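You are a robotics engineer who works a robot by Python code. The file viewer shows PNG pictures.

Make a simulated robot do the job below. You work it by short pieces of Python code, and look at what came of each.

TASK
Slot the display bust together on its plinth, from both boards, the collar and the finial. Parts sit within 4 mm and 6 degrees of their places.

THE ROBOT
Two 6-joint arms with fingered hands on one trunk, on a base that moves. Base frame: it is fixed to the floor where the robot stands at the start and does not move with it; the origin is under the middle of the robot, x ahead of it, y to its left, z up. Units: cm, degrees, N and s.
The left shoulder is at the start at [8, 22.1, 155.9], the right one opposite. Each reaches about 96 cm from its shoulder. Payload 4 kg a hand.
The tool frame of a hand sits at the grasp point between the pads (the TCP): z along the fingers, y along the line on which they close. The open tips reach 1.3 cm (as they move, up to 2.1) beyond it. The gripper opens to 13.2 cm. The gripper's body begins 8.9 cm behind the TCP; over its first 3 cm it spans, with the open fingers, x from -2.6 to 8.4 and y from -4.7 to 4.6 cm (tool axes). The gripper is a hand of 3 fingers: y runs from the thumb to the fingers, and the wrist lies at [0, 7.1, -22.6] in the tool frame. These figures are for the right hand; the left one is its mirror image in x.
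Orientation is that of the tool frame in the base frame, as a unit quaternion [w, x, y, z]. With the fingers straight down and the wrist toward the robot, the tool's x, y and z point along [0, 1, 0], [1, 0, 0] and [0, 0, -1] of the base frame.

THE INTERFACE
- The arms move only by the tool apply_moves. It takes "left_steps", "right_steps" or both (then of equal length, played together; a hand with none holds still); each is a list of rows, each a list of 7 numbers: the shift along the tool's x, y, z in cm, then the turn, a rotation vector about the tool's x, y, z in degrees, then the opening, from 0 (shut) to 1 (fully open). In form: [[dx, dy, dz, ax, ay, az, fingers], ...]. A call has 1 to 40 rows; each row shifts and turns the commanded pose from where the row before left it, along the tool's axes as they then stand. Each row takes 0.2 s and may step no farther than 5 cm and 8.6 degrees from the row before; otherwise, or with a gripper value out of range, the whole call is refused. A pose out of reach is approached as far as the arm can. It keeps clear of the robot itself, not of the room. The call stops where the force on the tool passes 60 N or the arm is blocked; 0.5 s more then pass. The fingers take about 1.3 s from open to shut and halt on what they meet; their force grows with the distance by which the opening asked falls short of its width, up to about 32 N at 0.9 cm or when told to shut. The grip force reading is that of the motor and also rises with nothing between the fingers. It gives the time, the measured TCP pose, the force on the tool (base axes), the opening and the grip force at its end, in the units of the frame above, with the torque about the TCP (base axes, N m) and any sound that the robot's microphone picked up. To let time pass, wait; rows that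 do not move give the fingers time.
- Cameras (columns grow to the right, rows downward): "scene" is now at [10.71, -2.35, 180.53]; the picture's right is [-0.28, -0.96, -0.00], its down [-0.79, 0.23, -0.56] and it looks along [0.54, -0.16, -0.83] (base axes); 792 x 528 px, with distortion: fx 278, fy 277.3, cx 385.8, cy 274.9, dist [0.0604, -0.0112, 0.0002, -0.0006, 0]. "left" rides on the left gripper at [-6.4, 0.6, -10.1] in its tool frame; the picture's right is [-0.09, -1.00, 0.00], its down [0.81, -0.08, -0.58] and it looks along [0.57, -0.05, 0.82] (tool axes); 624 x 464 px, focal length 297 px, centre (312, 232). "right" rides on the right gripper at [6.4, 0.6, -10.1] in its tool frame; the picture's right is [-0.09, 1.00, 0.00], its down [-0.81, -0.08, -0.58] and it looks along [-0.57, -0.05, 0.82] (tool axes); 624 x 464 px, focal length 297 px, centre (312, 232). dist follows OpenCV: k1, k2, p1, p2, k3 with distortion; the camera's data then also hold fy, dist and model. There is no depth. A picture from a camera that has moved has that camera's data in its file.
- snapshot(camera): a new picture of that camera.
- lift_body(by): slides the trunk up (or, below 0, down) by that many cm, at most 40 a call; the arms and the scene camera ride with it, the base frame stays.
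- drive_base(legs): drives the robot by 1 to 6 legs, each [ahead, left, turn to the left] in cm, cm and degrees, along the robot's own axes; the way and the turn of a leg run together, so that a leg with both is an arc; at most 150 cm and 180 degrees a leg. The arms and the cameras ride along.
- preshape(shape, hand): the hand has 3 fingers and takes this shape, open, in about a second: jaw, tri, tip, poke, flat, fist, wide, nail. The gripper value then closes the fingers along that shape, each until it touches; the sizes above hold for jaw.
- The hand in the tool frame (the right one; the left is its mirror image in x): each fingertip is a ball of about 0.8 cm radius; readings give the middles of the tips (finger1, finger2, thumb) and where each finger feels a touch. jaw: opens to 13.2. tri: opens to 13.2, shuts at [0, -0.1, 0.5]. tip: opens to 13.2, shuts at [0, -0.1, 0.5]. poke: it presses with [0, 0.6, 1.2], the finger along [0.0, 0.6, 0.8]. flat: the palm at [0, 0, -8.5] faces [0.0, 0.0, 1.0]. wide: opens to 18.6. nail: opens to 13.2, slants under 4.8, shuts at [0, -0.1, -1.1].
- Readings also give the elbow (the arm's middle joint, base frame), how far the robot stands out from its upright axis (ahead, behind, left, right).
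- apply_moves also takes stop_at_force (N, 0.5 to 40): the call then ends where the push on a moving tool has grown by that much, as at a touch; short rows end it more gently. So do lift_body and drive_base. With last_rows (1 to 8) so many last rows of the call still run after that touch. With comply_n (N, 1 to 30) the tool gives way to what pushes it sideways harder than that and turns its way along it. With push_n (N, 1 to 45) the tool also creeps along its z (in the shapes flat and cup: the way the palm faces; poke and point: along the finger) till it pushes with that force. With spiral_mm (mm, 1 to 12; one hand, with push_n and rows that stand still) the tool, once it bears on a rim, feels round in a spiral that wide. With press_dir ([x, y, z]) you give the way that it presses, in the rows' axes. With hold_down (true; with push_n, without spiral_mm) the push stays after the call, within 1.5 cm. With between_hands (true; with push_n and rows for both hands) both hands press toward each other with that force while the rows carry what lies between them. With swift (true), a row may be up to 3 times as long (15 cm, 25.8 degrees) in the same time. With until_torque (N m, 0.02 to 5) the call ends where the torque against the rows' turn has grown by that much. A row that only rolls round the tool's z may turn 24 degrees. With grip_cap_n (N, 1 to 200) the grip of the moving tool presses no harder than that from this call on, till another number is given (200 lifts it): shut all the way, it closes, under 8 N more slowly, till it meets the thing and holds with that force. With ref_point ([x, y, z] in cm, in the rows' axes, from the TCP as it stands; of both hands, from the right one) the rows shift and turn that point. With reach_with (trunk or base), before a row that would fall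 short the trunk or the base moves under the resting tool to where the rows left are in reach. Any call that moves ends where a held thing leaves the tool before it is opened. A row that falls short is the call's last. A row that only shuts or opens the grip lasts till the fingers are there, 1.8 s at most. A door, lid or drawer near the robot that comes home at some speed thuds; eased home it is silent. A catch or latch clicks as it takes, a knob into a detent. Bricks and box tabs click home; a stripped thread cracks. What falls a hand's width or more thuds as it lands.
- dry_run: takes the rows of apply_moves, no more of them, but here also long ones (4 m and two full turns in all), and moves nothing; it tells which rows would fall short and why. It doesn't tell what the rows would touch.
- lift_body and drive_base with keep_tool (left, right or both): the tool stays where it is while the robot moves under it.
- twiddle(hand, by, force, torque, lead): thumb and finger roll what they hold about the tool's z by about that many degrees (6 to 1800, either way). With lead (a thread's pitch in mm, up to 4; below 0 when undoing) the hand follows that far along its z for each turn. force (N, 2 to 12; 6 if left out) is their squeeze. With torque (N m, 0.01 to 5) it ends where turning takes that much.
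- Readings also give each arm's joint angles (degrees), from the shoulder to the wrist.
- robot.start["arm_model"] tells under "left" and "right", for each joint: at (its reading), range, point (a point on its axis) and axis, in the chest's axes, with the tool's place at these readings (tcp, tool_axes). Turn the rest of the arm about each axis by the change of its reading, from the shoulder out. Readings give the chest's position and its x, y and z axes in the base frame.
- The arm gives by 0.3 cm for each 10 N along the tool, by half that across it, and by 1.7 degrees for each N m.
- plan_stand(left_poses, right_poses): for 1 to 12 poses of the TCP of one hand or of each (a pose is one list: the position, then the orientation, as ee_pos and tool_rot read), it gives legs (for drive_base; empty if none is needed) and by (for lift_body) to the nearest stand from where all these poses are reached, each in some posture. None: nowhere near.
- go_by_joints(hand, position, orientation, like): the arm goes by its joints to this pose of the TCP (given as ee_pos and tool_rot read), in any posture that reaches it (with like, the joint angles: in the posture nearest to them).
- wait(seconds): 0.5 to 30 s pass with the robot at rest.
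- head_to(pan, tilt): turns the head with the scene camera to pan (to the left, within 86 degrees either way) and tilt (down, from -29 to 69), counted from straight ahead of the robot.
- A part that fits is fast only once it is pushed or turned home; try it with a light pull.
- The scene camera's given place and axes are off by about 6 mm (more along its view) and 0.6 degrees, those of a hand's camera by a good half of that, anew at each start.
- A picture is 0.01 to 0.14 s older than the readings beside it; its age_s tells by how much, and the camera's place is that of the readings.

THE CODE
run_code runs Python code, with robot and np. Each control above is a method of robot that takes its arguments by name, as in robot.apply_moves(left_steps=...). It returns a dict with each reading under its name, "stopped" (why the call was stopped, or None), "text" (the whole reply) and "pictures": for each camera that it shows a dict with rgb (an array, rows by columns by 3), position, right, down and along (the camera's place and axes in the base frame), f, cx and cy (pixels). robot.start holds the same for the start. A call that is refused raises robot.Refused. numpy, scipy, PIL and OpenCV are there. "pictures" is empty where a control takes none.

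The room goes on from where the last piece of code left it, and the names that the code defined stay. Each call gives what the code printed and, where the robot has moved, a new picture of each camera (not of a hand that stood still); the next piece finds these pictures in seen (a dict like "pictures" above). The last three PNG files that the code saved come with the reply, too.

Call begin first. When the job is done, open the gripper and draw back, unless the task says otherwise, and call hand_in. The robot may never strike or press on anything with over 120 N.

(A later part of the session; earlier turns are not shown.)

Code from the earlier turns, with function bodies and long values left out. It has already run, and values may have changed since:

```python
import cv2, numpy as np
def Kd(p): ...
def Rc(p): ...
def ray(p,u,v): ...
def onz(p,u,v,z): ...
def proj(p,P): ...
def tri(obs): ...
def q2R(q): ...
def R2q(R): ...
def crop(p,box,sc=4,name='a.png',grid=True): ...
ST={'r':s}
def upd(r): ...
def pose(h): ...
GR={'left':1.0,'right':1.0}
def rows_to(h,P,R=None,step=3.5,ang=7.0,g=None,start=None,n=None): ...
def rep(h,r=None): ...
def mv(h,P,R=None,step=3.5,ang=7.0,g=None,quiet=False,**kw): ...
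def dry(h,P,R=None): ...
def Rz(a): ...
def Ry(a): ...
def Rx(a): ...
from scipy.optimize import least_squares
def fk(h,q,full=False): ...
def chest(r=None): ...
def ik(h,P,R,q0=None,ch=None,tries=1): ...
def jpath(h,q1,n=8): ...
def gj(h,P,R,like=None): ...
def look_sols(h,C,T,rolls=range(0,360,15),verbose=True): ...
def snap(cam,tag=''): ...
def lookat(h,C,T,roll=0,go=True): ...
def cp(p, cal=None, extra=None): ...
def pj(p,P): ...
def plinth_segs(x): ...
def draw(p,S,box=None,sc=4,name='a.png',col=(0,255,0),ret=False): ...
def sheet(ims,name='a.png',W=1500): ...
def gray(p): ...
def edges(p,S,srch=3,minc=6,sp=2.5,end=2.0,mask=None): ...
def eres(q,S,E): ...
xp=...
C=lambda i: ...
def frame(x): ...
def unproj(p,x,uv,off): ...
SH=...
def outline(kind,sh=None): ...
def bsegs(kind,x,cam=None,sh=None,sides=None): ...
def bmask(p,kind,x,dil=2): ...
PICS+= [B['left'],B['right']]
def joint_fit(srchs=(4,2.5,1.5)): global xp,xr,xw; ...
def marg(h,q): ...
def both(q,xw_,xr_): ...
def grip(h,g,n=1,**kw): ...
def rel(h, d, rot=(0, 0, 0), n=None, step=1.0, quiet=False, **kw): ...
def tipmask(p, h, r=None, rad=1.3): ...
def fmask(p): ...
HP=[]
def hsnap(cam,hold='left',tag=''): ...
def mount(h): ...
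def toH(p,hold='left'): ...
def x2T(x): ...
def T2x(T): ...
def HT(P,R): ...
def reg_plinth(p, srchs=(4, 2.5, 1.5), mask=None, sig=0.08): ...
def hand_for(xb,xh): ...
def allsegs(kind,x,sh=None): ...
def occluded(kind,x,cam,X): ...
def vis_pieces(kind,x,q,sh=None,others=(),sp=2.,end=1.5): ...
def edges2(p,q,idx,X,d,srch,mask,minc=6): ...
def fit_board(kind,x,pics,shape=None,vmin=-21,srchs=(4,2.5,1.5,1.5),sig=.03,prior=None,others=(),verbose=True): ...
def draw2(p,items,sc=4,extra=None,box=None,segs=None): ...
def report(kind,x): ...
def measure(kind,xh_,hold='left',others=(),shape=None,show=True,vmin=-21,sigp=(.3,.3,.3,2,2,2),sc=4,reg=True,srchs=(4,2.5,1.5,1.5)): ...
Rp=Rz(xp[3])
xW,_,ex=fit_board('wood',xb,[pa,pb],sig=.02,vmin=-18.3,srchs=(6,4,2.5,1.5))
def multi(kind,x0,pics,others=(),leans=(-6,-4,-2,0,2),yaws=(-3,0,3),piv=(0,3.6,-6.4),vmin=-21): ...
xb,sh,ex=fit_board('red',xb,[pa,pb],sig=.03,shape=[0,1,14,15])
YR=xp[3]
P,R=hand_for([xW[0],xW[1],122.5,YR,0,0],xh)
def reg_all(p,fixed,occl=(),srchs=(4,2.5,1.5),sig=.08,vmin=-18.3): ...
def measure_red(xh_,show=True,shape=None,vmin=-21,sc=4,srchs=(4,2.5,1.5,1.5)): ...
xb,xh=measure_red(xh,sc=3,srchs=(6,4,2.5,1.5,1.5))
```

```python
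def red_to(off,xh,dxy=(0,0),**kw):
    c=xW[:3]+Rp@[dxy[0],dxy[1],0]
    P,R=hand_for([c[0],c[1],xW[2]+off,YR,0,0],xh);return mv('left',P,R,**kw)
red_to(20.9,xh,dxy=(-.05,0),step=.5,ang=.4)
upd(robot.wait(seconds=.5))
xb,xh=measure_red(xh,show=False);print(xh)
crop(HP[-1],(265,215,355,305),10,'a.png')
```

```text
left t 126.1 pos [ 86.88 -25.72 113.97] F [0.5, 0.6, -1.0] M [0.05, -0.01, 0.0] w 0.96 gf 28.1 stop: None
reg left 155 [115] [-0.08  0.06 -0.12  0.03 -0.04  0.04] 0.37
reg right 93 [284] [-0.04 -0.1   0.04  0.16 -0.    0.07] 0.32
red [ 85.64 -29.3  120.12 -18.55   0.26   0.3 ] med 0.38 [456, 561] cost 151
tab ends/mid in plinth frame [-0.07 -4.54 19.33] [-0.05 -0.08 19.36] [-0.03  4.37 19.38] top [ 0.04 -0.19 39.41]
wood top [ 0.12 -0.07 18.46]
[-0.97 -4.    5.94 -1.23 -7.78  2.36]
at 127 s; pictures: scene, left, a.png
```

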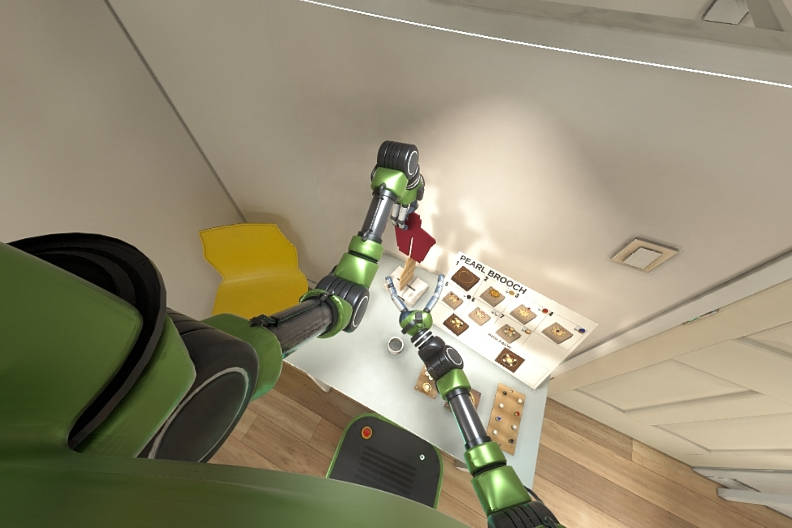

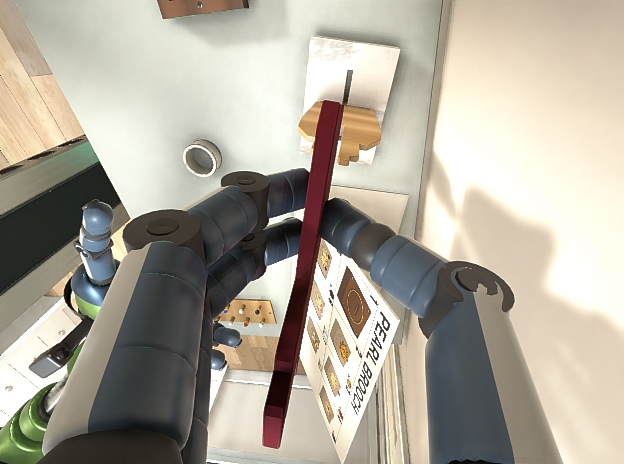

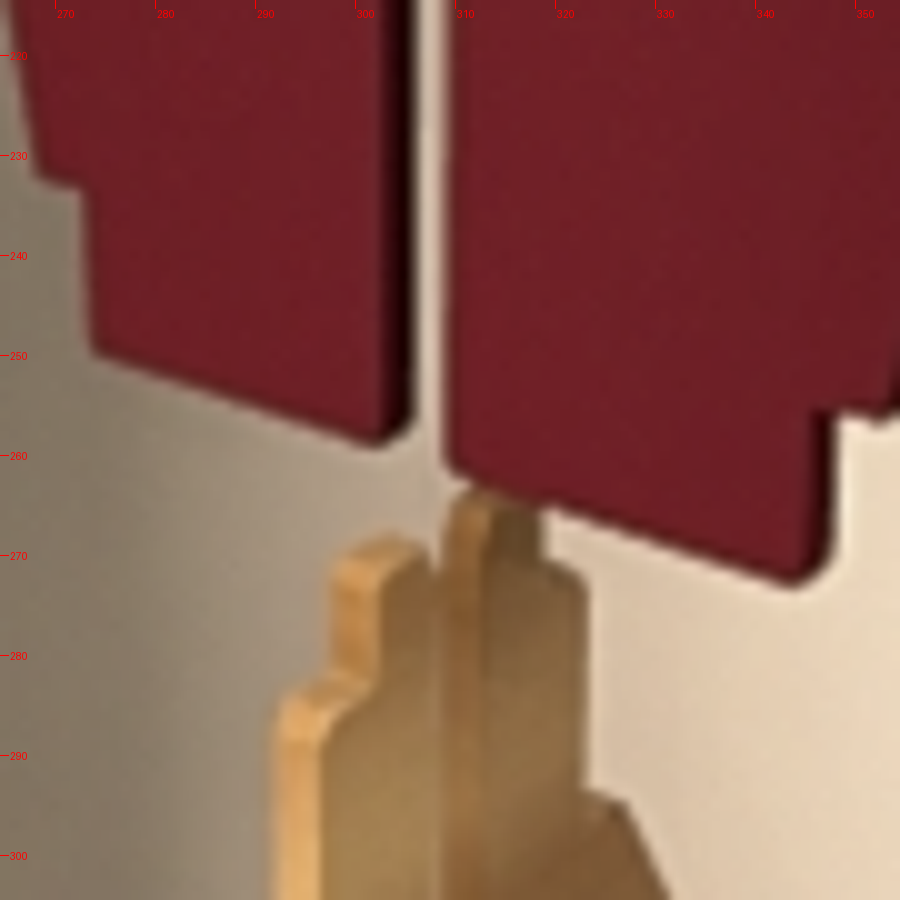

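```python
red_to(20.5,xh,dxy=(-.03,0),step=.5,ang=.4)
r=rel('left',[0,0,-2.5],step=.25,stop_at_force=3)
if not r['stopped']: r=rel('left',[0,0,-7],step=.45,stop_at_force=3)
r=upd(robot.wait(seconds=.5));print(r['left_mean force'])
xb,xh=measure_red(xh,sc=4);print(xh)
```

```text
left t 127.3 pos [ 86.88 -25.69 113.39] F [-0.2, -0.8, -1.4] M [0.03, -0.03, -0.05] w 0.82 gf 28.3 stop: None
left t 129.7 pos [ 86.99 -25.64 111.06] F [-0.6, -0.1, -1.0] M [0.0, -0.05, 0.02] w 0.82 gf 27.7 stop: None
left t 133.5 pos [ 86.97 -25.76 103.88] F [-0.4, 0.5, -0.7] M [0.03, -0.04, 0.0] w 0.81 gf 28.0 stop: None
[-0.19, -0.03, -0.93]
reg left 160 [83] [-0.04 -0.06 -0.08 -0.01  0.01  0.07] 0.32
reg right 92 [111] [-0.03 -0.12  0.08  0.12 -0.03  0.05] 0.33
red [ 85.77 -29.17 110.1  -18.62   0.24   0.66] med 0.45 [467, 340] cost 164
tab ends/mid in plinth frame [ 0.01 -4.25  9.29] [0.03 0.21 9.34] [0.06 4.66 9.39] top [ 0.12 -0.03 29.39]
wood top [ 0.12 -0.07 18.46]
[-0.98 -3.86  6.01 -1.72 -7.35  2.94]
at 134 s; pictures: scene, left, a.png
```

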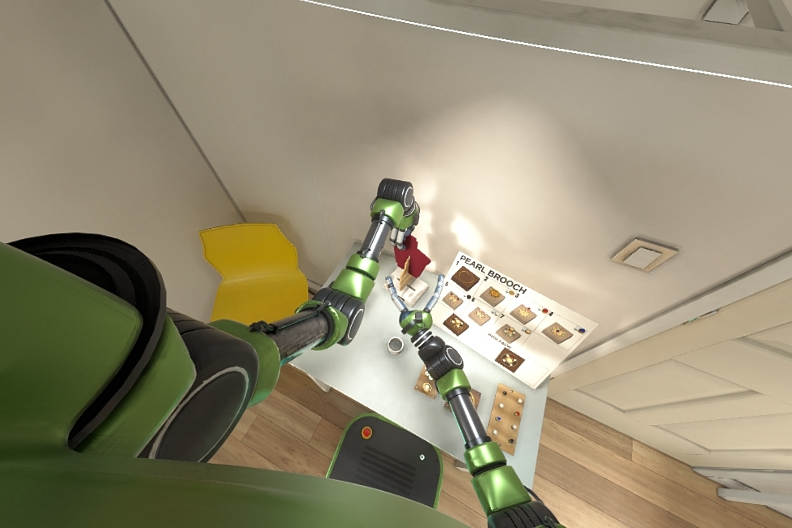

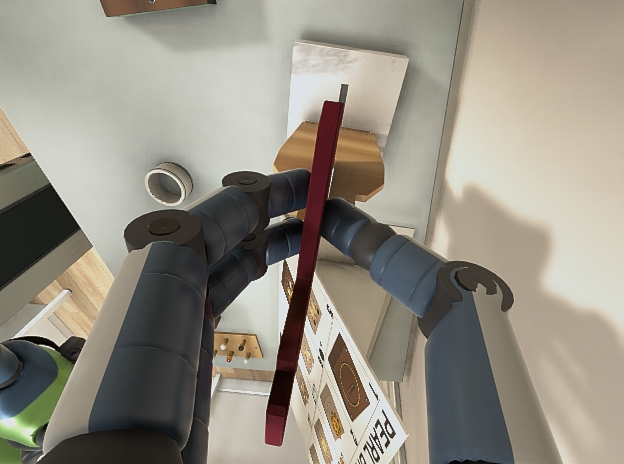

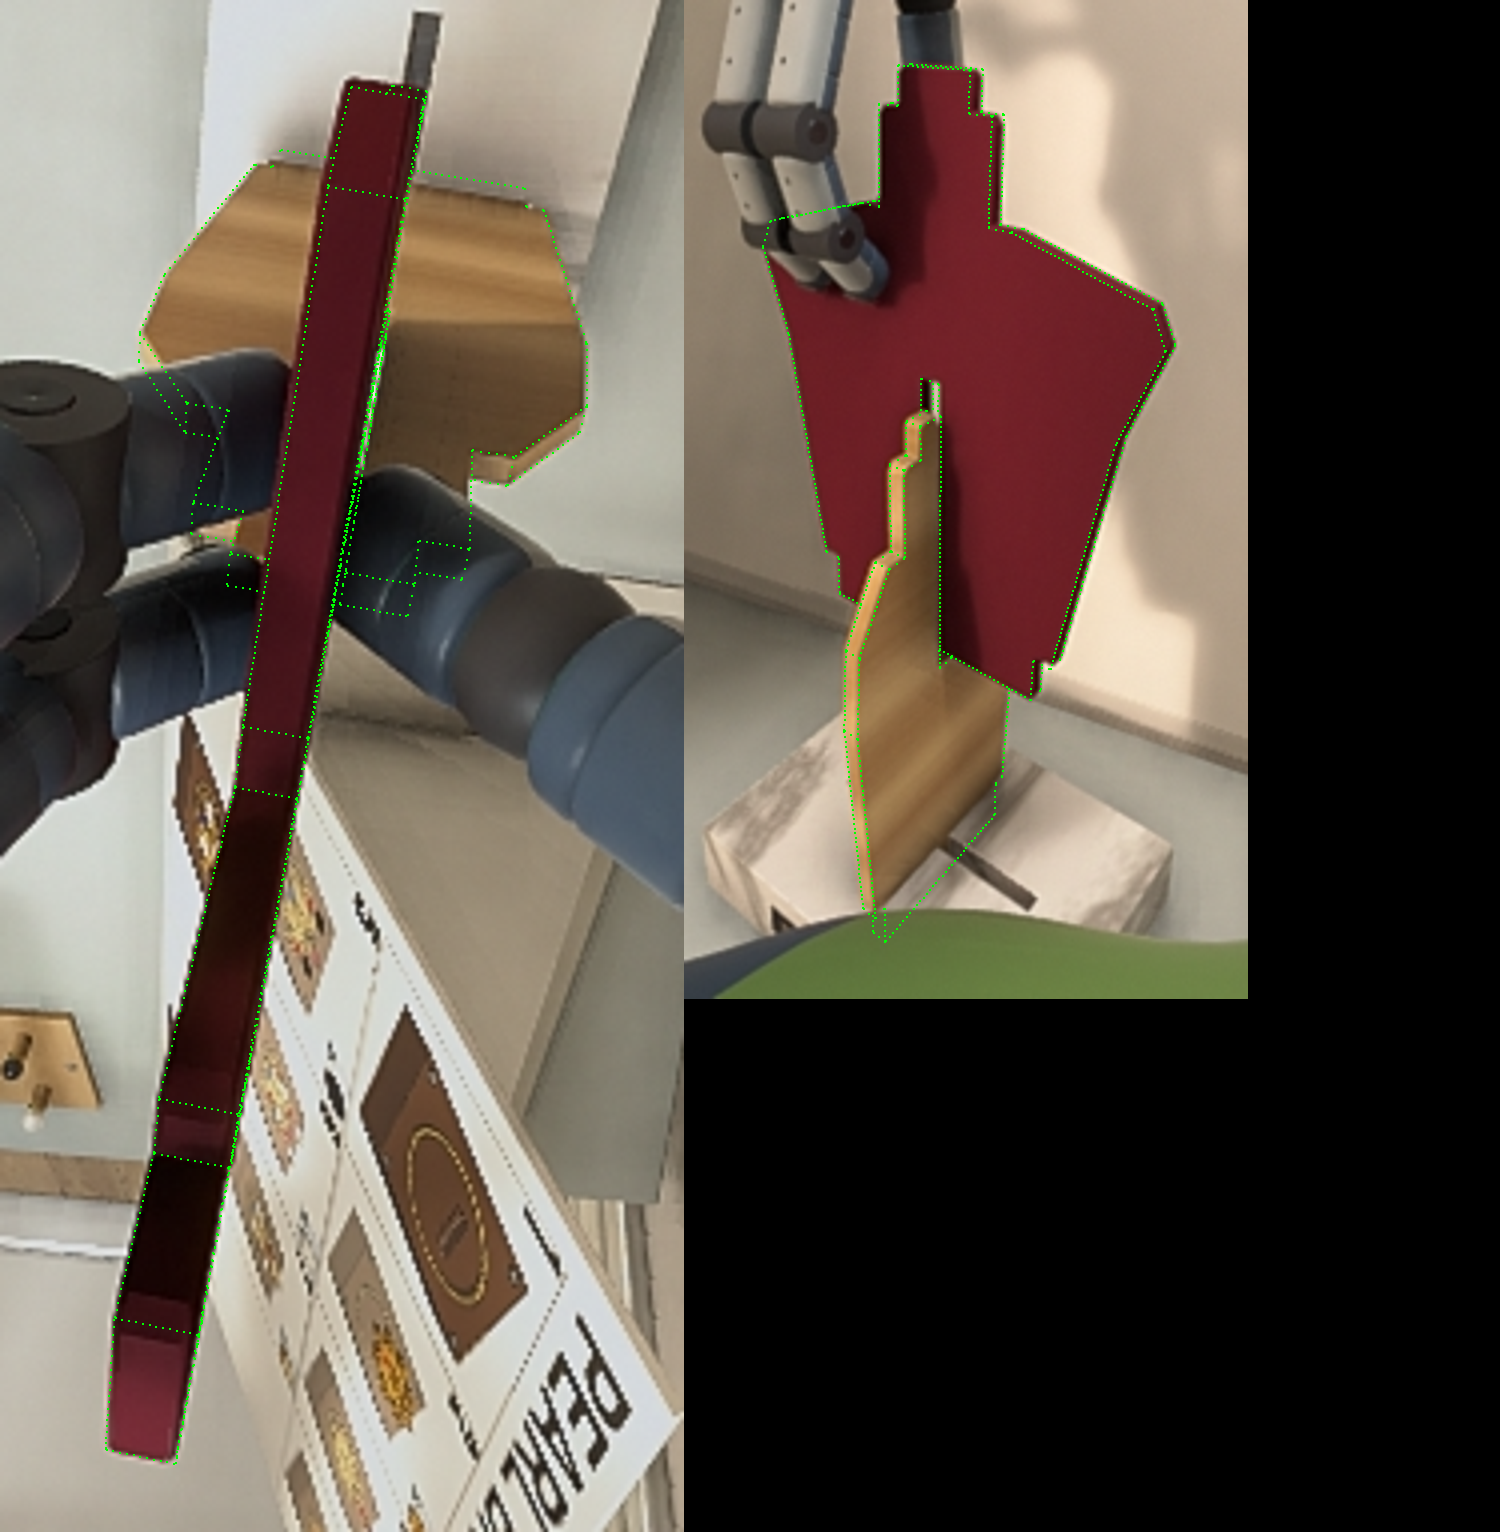

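```python
red_to(10.7,xh,dxy=(-.05,0),step=.3,ang=.4)
r=rel('left',[0,0,-2],step=.15,stop_at_force=3)
r=upd(robot.wait(seconds=.5));print(r['left_mean force'],r['left_moment'])
xb,xh=measure_red(xh,show=False);print(xh)
crop(HP[-1],(230,180,410,440),4,'a.png')
```

```text
left t 134.7 pos [ 86.86 -25.82 103.61] F [-0.2, 1.0, -0.4] M [0.01, 0.01, 0.0] w 0.81 gf 28.5 stop: None
left t 138.0 pos [ 87.08 -25.67 101.68] F [0.2, 0.2, -0.5] M [-0.01, -0.01, -0.05] w 0.81 gf 28.0 stop: None
[-0.2, 0.1, -0.64] [0.02, -0.01, -0.02]
reg left 166 [85] [-0.18  0.05 -0.1   0.17 -0.04  0.03] 0.35
reg right 94 [84] [ 0.02 -0.09  0.12  0.11 -0.05  0.07] 0.37
red [ 85.79 -29.15 107.85 -18.57   0.06   0.35] med 0.46 [474, 314] cost 191
tab ends/mid in plinth frame [ 0.09 -4.33  7.06] [0.11 0.12 7.09] [0.13 4.57 7.11] top [ 0.13 -0.01 27.14]
wood top [ 0.12 -0.07 18.46]
[-0.98 -3.99  5.95 -1.54 -7.36  3.16]
at 139 s; pictures: scene, left, a.png
```

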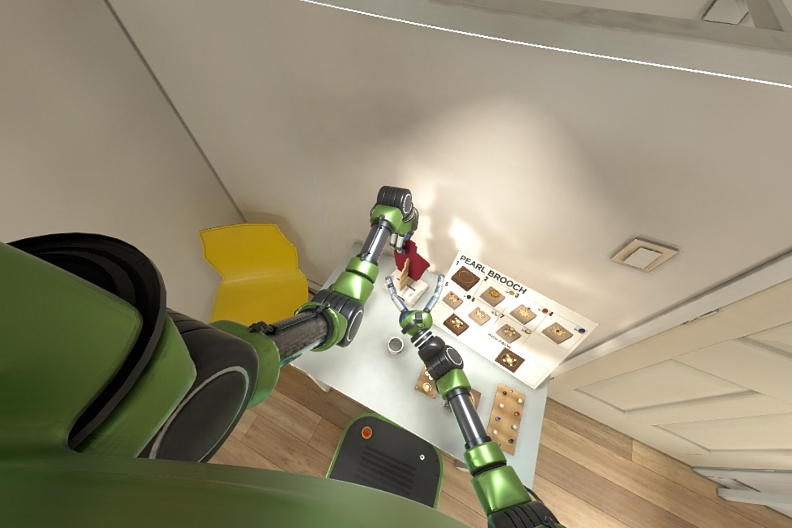

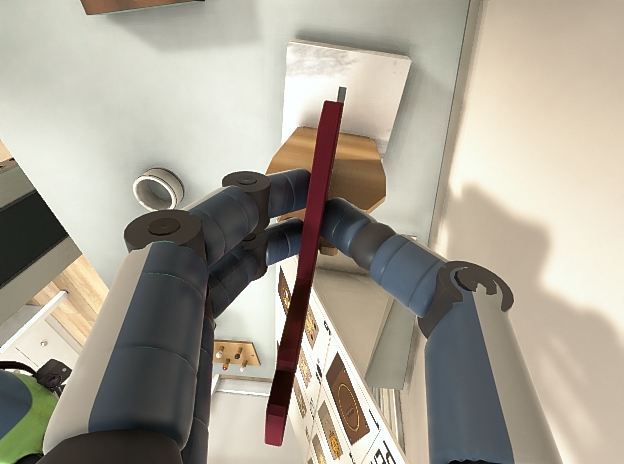

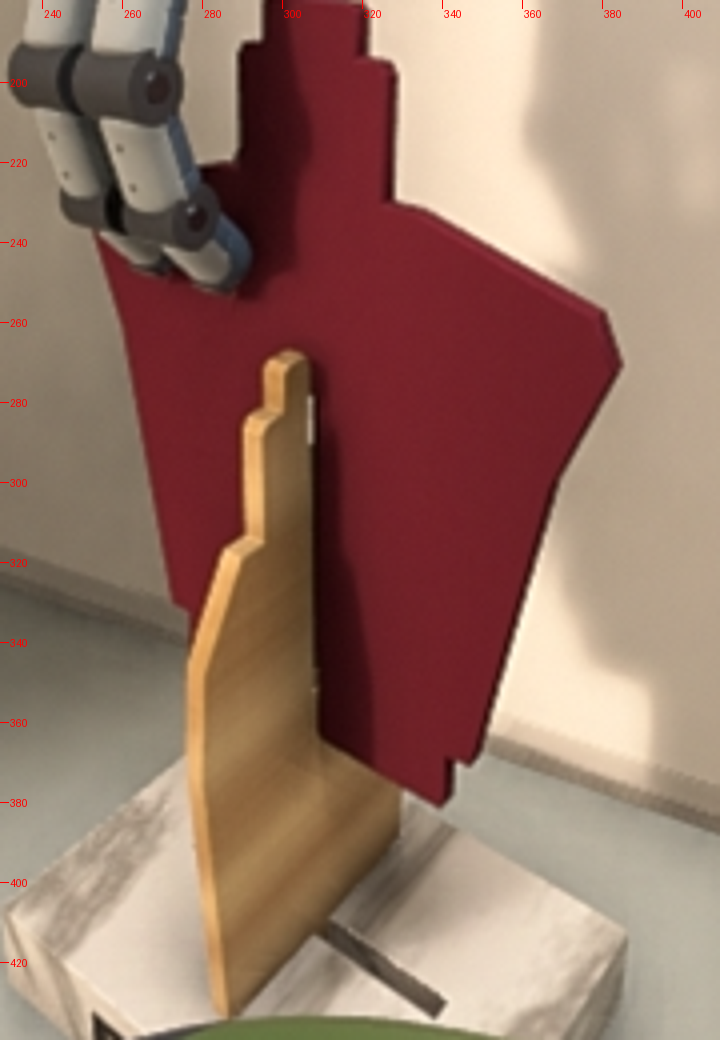

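```python
red_to(8.3,xh,dxy=(-.07,0),step=.3,ang=.4)
r=rel('left',[0,0,-5.8],step=.3,stop_at_force=3)
lookat('right',[63,-37,101],[85.7,-29,88])
r=upd(robot.wait(seconds=.5));print(r['left_mean force'],r['left_moment'])
xb,xh=measure_red(xh,show=True);print(xh)
crop(HP[-1],(250,230,380,330),8,'b.png')
```

```text
left t 139.3 pos [ 86.92 -25.75 101.28] F [0.1, 0.1, -0.9] M [0.01, -0.01, 0.0] w 0.81 gf 28.2 stop: None
left t 143.7 pos [ 86.87 -25.82  95.3 ] F [-0.7, 0.4, -0.8] M [0.06, 0.01, -0.03] w 0.81 gf 28.3 stop: None
tcp [ 73.25 -33.41  95.5 ] z [0.94 0.33 0.12] [-34.   3.   0.  54. 142. -43. -67.] 0.0 tips [ 76.12 -40.32  96.24] [ 71.32 -26.18  94.87]
right t 145.1 pos [ 73.41 -33.21  95.35] F [-0.7, 0.4, 0.2] M [0.04, 0.0, -0.01] w 13.19 gf 0.0 stop: None
[0.07, -0.14, -0.88] [0.0, -0.02, 0.05]
reg left 190 [189] [ 0.03 -0.04 -0.   -0.08 -0.1   0.09] 0.44
reg right 155 [40] [-0.    0.    0.09 -0.    0.08  0.01] 0.3
red [ 85.73 -29.22 101.51 -17.64  -0.2   -0.13] med 0.36 [387, 405] cost 129
tab ends/mid in plinth frame [ 0.23 -4.59  0.76] [ 0.17 -0.14  0.75] [0.12 4.32 0.73] top [ 0.1  -0.09 20.8 ]
wood top [ 0.12 -0.07 18.46]
[-0.88 -3.92  5.99 -1.21 -7.43  2.88]
at 146 s; pictures: scene, right, left, a.png, b.png
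```

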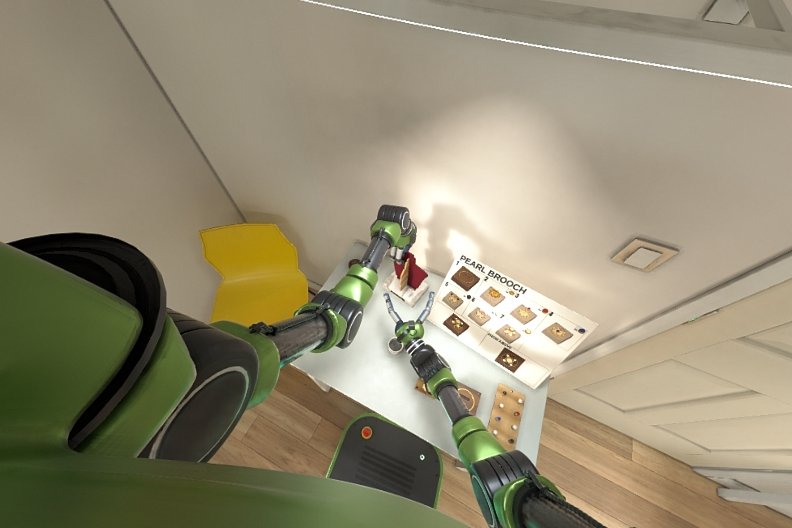

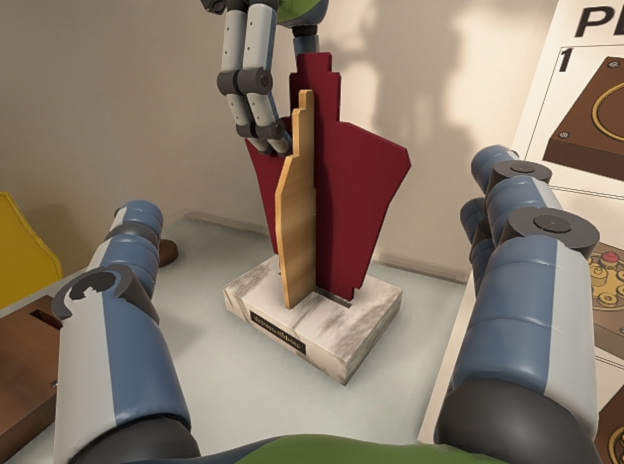

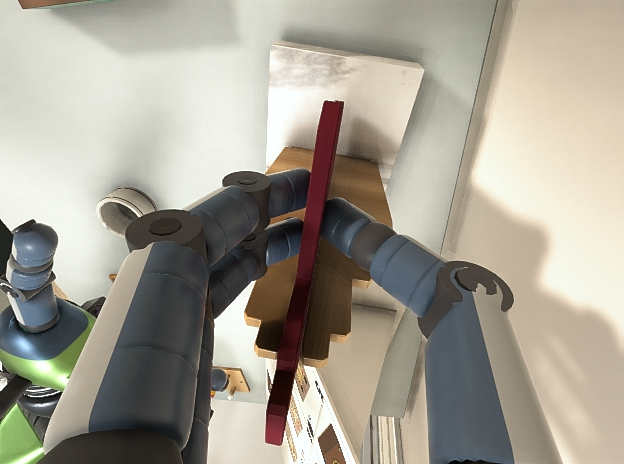

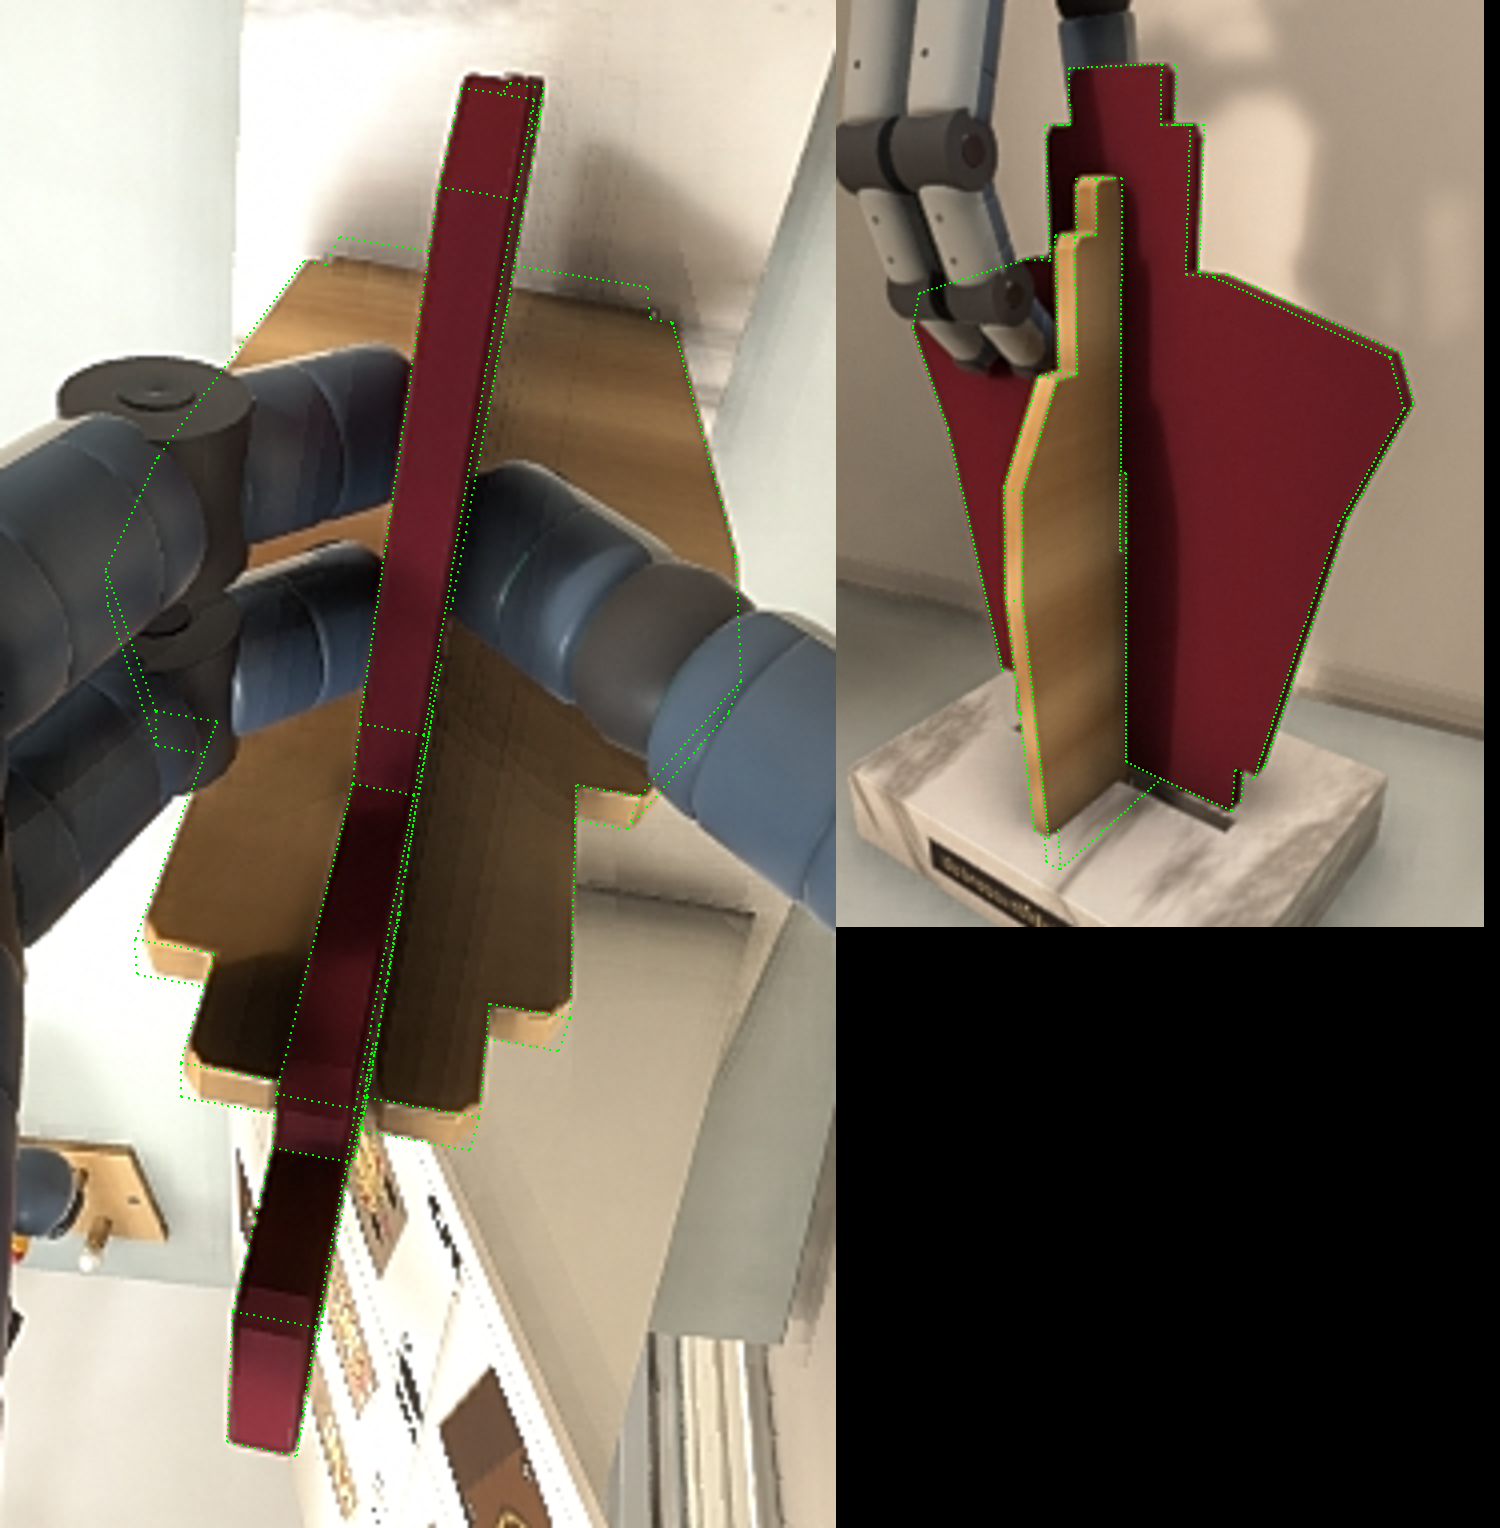

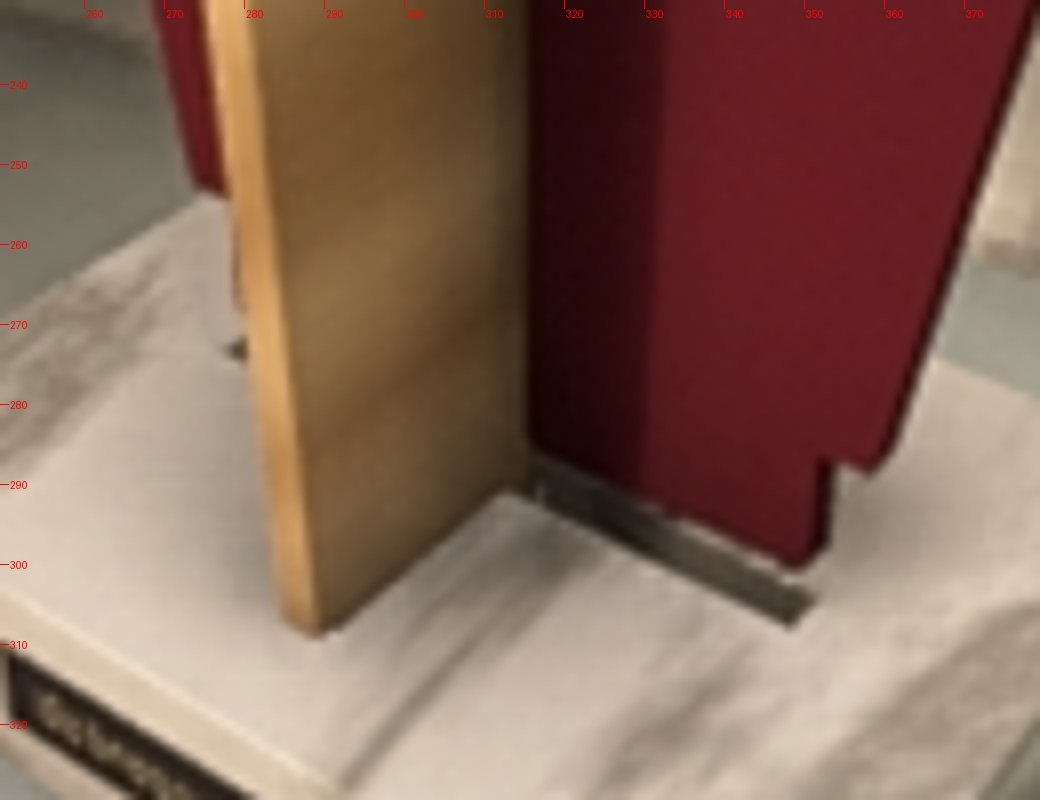

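```python
red_to(2.0,xh,dxy=(-.12,0.04),step=.2,ang=.3)
r=upd(robot.wait(seconds=.5));print(r['left_mean force'],r['left_moment'])
xb,xh=measure_red(xh,show=False);print(xh)
r=rel('left',[0,0,-1.0],step=.1,stop_at_force=3)
r=upd(robot.wait(seconds=.5));print(r['left_mean force'],r['left_moment'])
xb,xh=measure_red(xh,show=False,vmin=-19.2);print(xh)
crop(HP[-1],(250,230,380,330),8,'b.png')
```

```text
left t 146.6 pos [ 86.82 -25.71  95.06] F [0.6, 0.6, 0.1] M [0.07, -0.02, 0.01] w 0.81 gf 27.9 stop: None
[0.15, 0.1, -0.69] [0.03, -0.03, -0.01]
reg left 185 [204] [ 0.04 -0.2  -0.07 -0.12 -0.33 -0.15] 0.49
reg right 149 [38] [0.01 0.02 0.1  0.01 0.07 0.02] 0.28
red [ 85.71 -29.18 101.17 -17.97   0.2   -0.36] med 0.44 [404, 403] cost 176
tab ends/mid in plinth frame [ 0.02 -4.64  0.44] [-0.01 -0.18  0.41] [-0.04  4.27  0.38] top [ 0.06 -0.06 20.46]
wood top [ 0.12 -0.07 18.46]
[-0.78 -3.93  5.88 -0.94 -7.03  2.66]
left t 149.5 pos [ 86.92 -25.64  94.2 ] F [1.0, 0.2, -0.6] M [0.01, -0.02, -0.02] w 0.81 gf 28.6 stop: None
[0.16, -0.29, -0.61] [0.03, -0.02, -0.03]
reg left 188 [220] [ 0.15  0.04  0.03  0.1  -0.45 -0.32] 0.34
reg right 141 [32] [0.04 0.06 0.16 0.05 0.07 0.03] 0.35
red [ 85.75 -29.04 100.22 -18.27   0.17  -0.31] med 0.49 [399, 334] cost 173
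tab ends/mid in plinth frame [ 0.01 -4.47 -0.52] [ 0.01 -0.02 -0.54] [ 0.    4.43 -0.56] top [ 0.06  0.09 19.51]
wood top [ 0.12 -0.07 18.46]
[-0.82 -3.91  5.8  -0.76 -7.14  2.65]
at 150 s; pictures: scene, left, b.png
```

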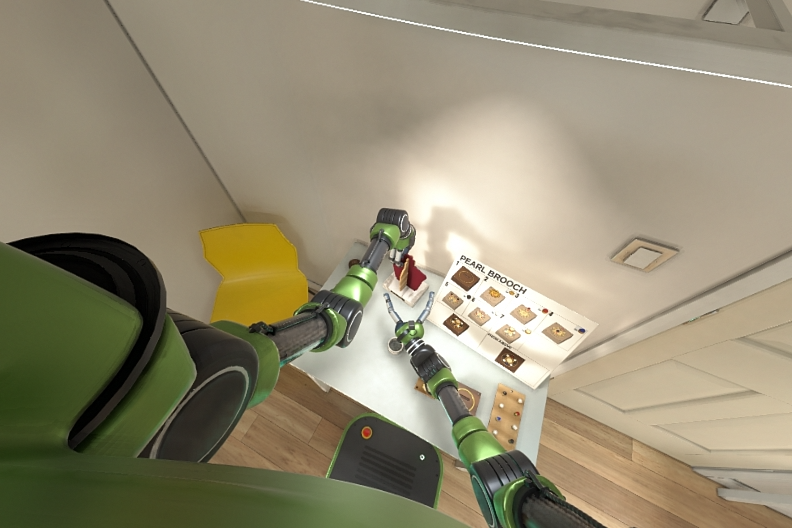

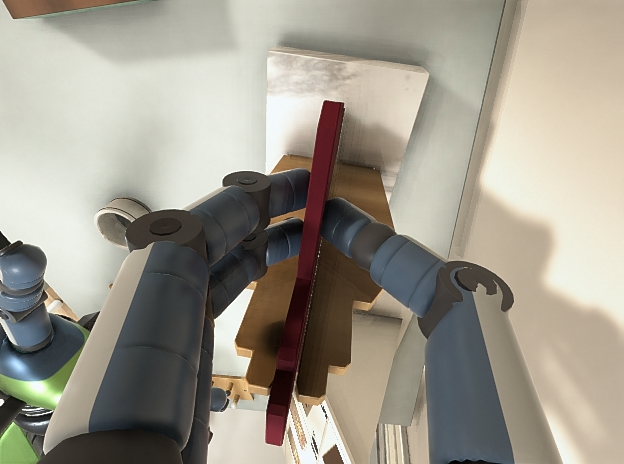

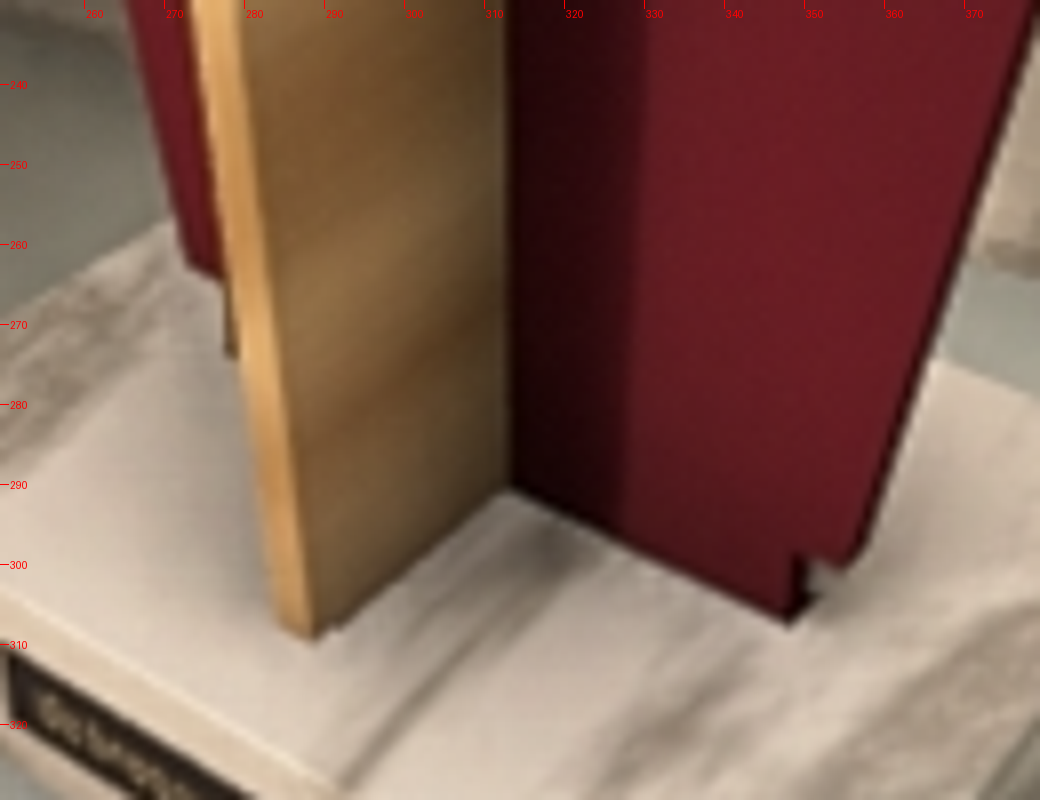

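```python
r=rel('left',[0,0,-1.6],step=.1,stop_at_force=5)
r=upd(robot.wait(seconds=.5));print(r['left_mean force'],r['left_moment'])
xb,xh=measure_red(xh,show=False,vmin=-18.3);print(xh)
crop(HP[-1],(230,50,430,330),4,'b.png')
```

```text
left t 153.5 pos [ 86.85 -25.82  92.89] F [-1.6, 0.9, 1.0] M [0.01, 0.01, 0.06] w 0.8 gf 27.9 stop: stopped in row 15 (left hand): the force on the tool changed by as much as was asked; the commanded pose now lies on the row's line, as far along as the tool got
[0.85, 0.87, 0.91] [0.02, 0.01, -0.01]
reg left 196 [218] [ 0.15 -0.12 -0.11 -0.16 -0.35 -0.3 ] 0.48
reg right 138 [26] [ 0.01  0.01  0.1   0.02  0.09 -0.01] 0.38
red [ 85.73 -29.14  99.04 -18.09   0.14  -0.23] med 0.41 [360, 333] cost 152
tab ends/mid in plinth frame [ 0.05 -4.54 -1.7 ] [ 0.03 -0.09 -1.72] [ 0.01  4.37 -1.74] top [ 0.07 -0.01 18.33]
wood top [ 0.12 -0.07 18.46]
[-0.78 -3.78  5.91 -0.59 -7.19  2.7 ]
at 154 s; pictures: scene, left, b.png
```

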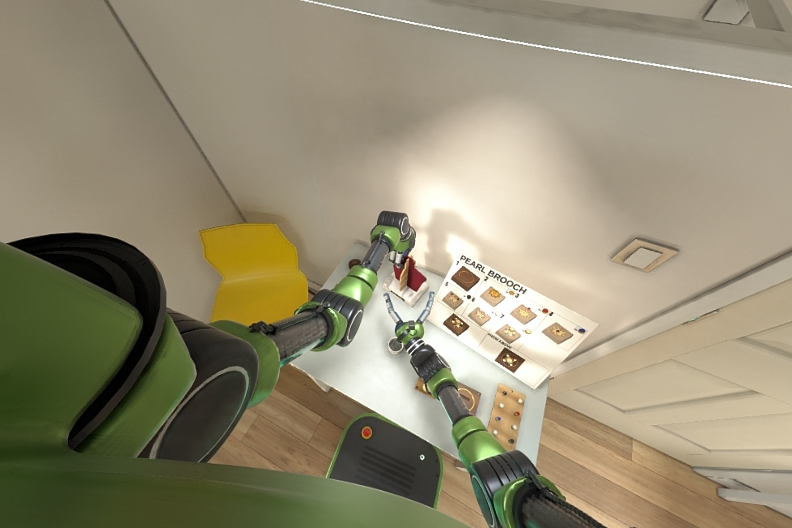

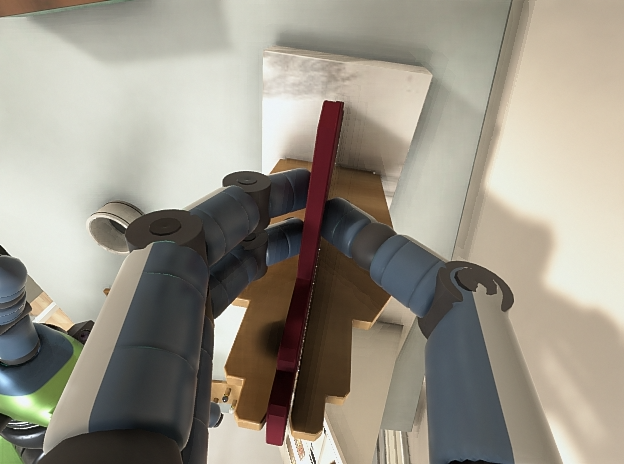

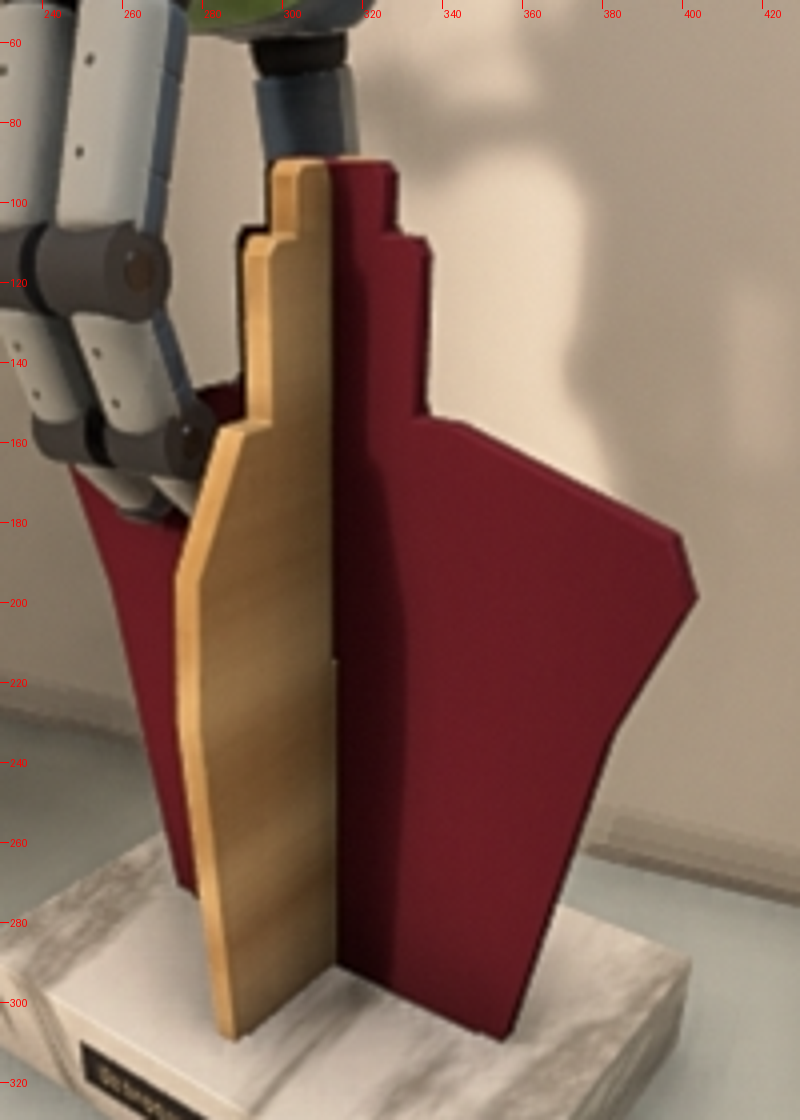

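```python
r=upd(robot.apply_moves(left_steps=[[0,0,0,0,0,0,g] for g in(.04,.07,.1,.15,.22,.3)]));GR['left']=.3;rep('left')
rel('left',Rp@[0,.7,0],step=.5,stop_at_force=4)
rel('left',[0,0,11],step=1.5,stop_at_force=4)
upd(robot.wait(seconds=.5))
xR=xb.copy()
pa=hsnap('left');pb=hsnap('right')
for p in(pa,pb): reg_plinth(p,mask=bmask(p,'wood',xW,5)|bmask(p,'red',xR,5))
xW2,_,ex=fit_board('wood',xW,[pa,pb],sig=.02,vmin=-18.3,others=[('red',xR)]);report('wood',xW2)
xR2,_,ex=fit_board('red',xR,[pa,pb],sig=.02,vmin=-18.3,others=[('wood',xW2)]);report('red',xR2)
sheet([draw2(p,[('wood',xW2),('red',xR2)],extra=p['extra']+e,sc=3) for p,e in zip((pa,pb),ex)])
crop(PICS[7],(345,395,440,450),8,'b.png')
```

```text
left t 156.5 pos [ 86.79 -25.73  93.04] F [-0.4, -0.4, 0.3] M [-0.02, -0.02, 0.0] w 3.92 gf 0.1 stop: None
left t 157.6 pos [ 87.   -25.04  92.94] F [0.3, 0.3, -0.2] M [-0.02, -0.05, -0.03] w 3.9 gf 0.2 stop: None
left t 162.5 pos [ 87.12 -25.03 103.93] F [-0.4, 0.2, 0.4] M [-0.03, 0.01, 0.01] w 3.9 gf 0.0 stop: None
reg left 140 [ 0.01 -0.09 -0.03  0.06  0.01 -0.  ] 0.27
reg right 129 [0.02 0.01 0.08 0.02 0.07 0.05] 0.28
wood [  85.63  -29.2    99.15 -108.27    0.1    -0.12] med 0.28 [182, 294] cost 59
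tab ends/mid in plinth frame [-3.53 -0.07 -1.55] [-0.04 -0.07 -1.56] [ 3.45 -0.06 -1.57] top [-0.   -0.1  18.44]
red [ 85.66 -29.18  99.16 -18.44   0.17  -0.06] med 0.38 [259, 405] cost 132
tab ends/mid in plinth frame [-0.05 -4.54 -1.59] [-0.04 -0.09 -1.6 ] [-0.03  4.36 -1.6 ] top [ 0.02 -0.07 18.45]
at 163 s; pictures: scene, left, a.png, b.png
```

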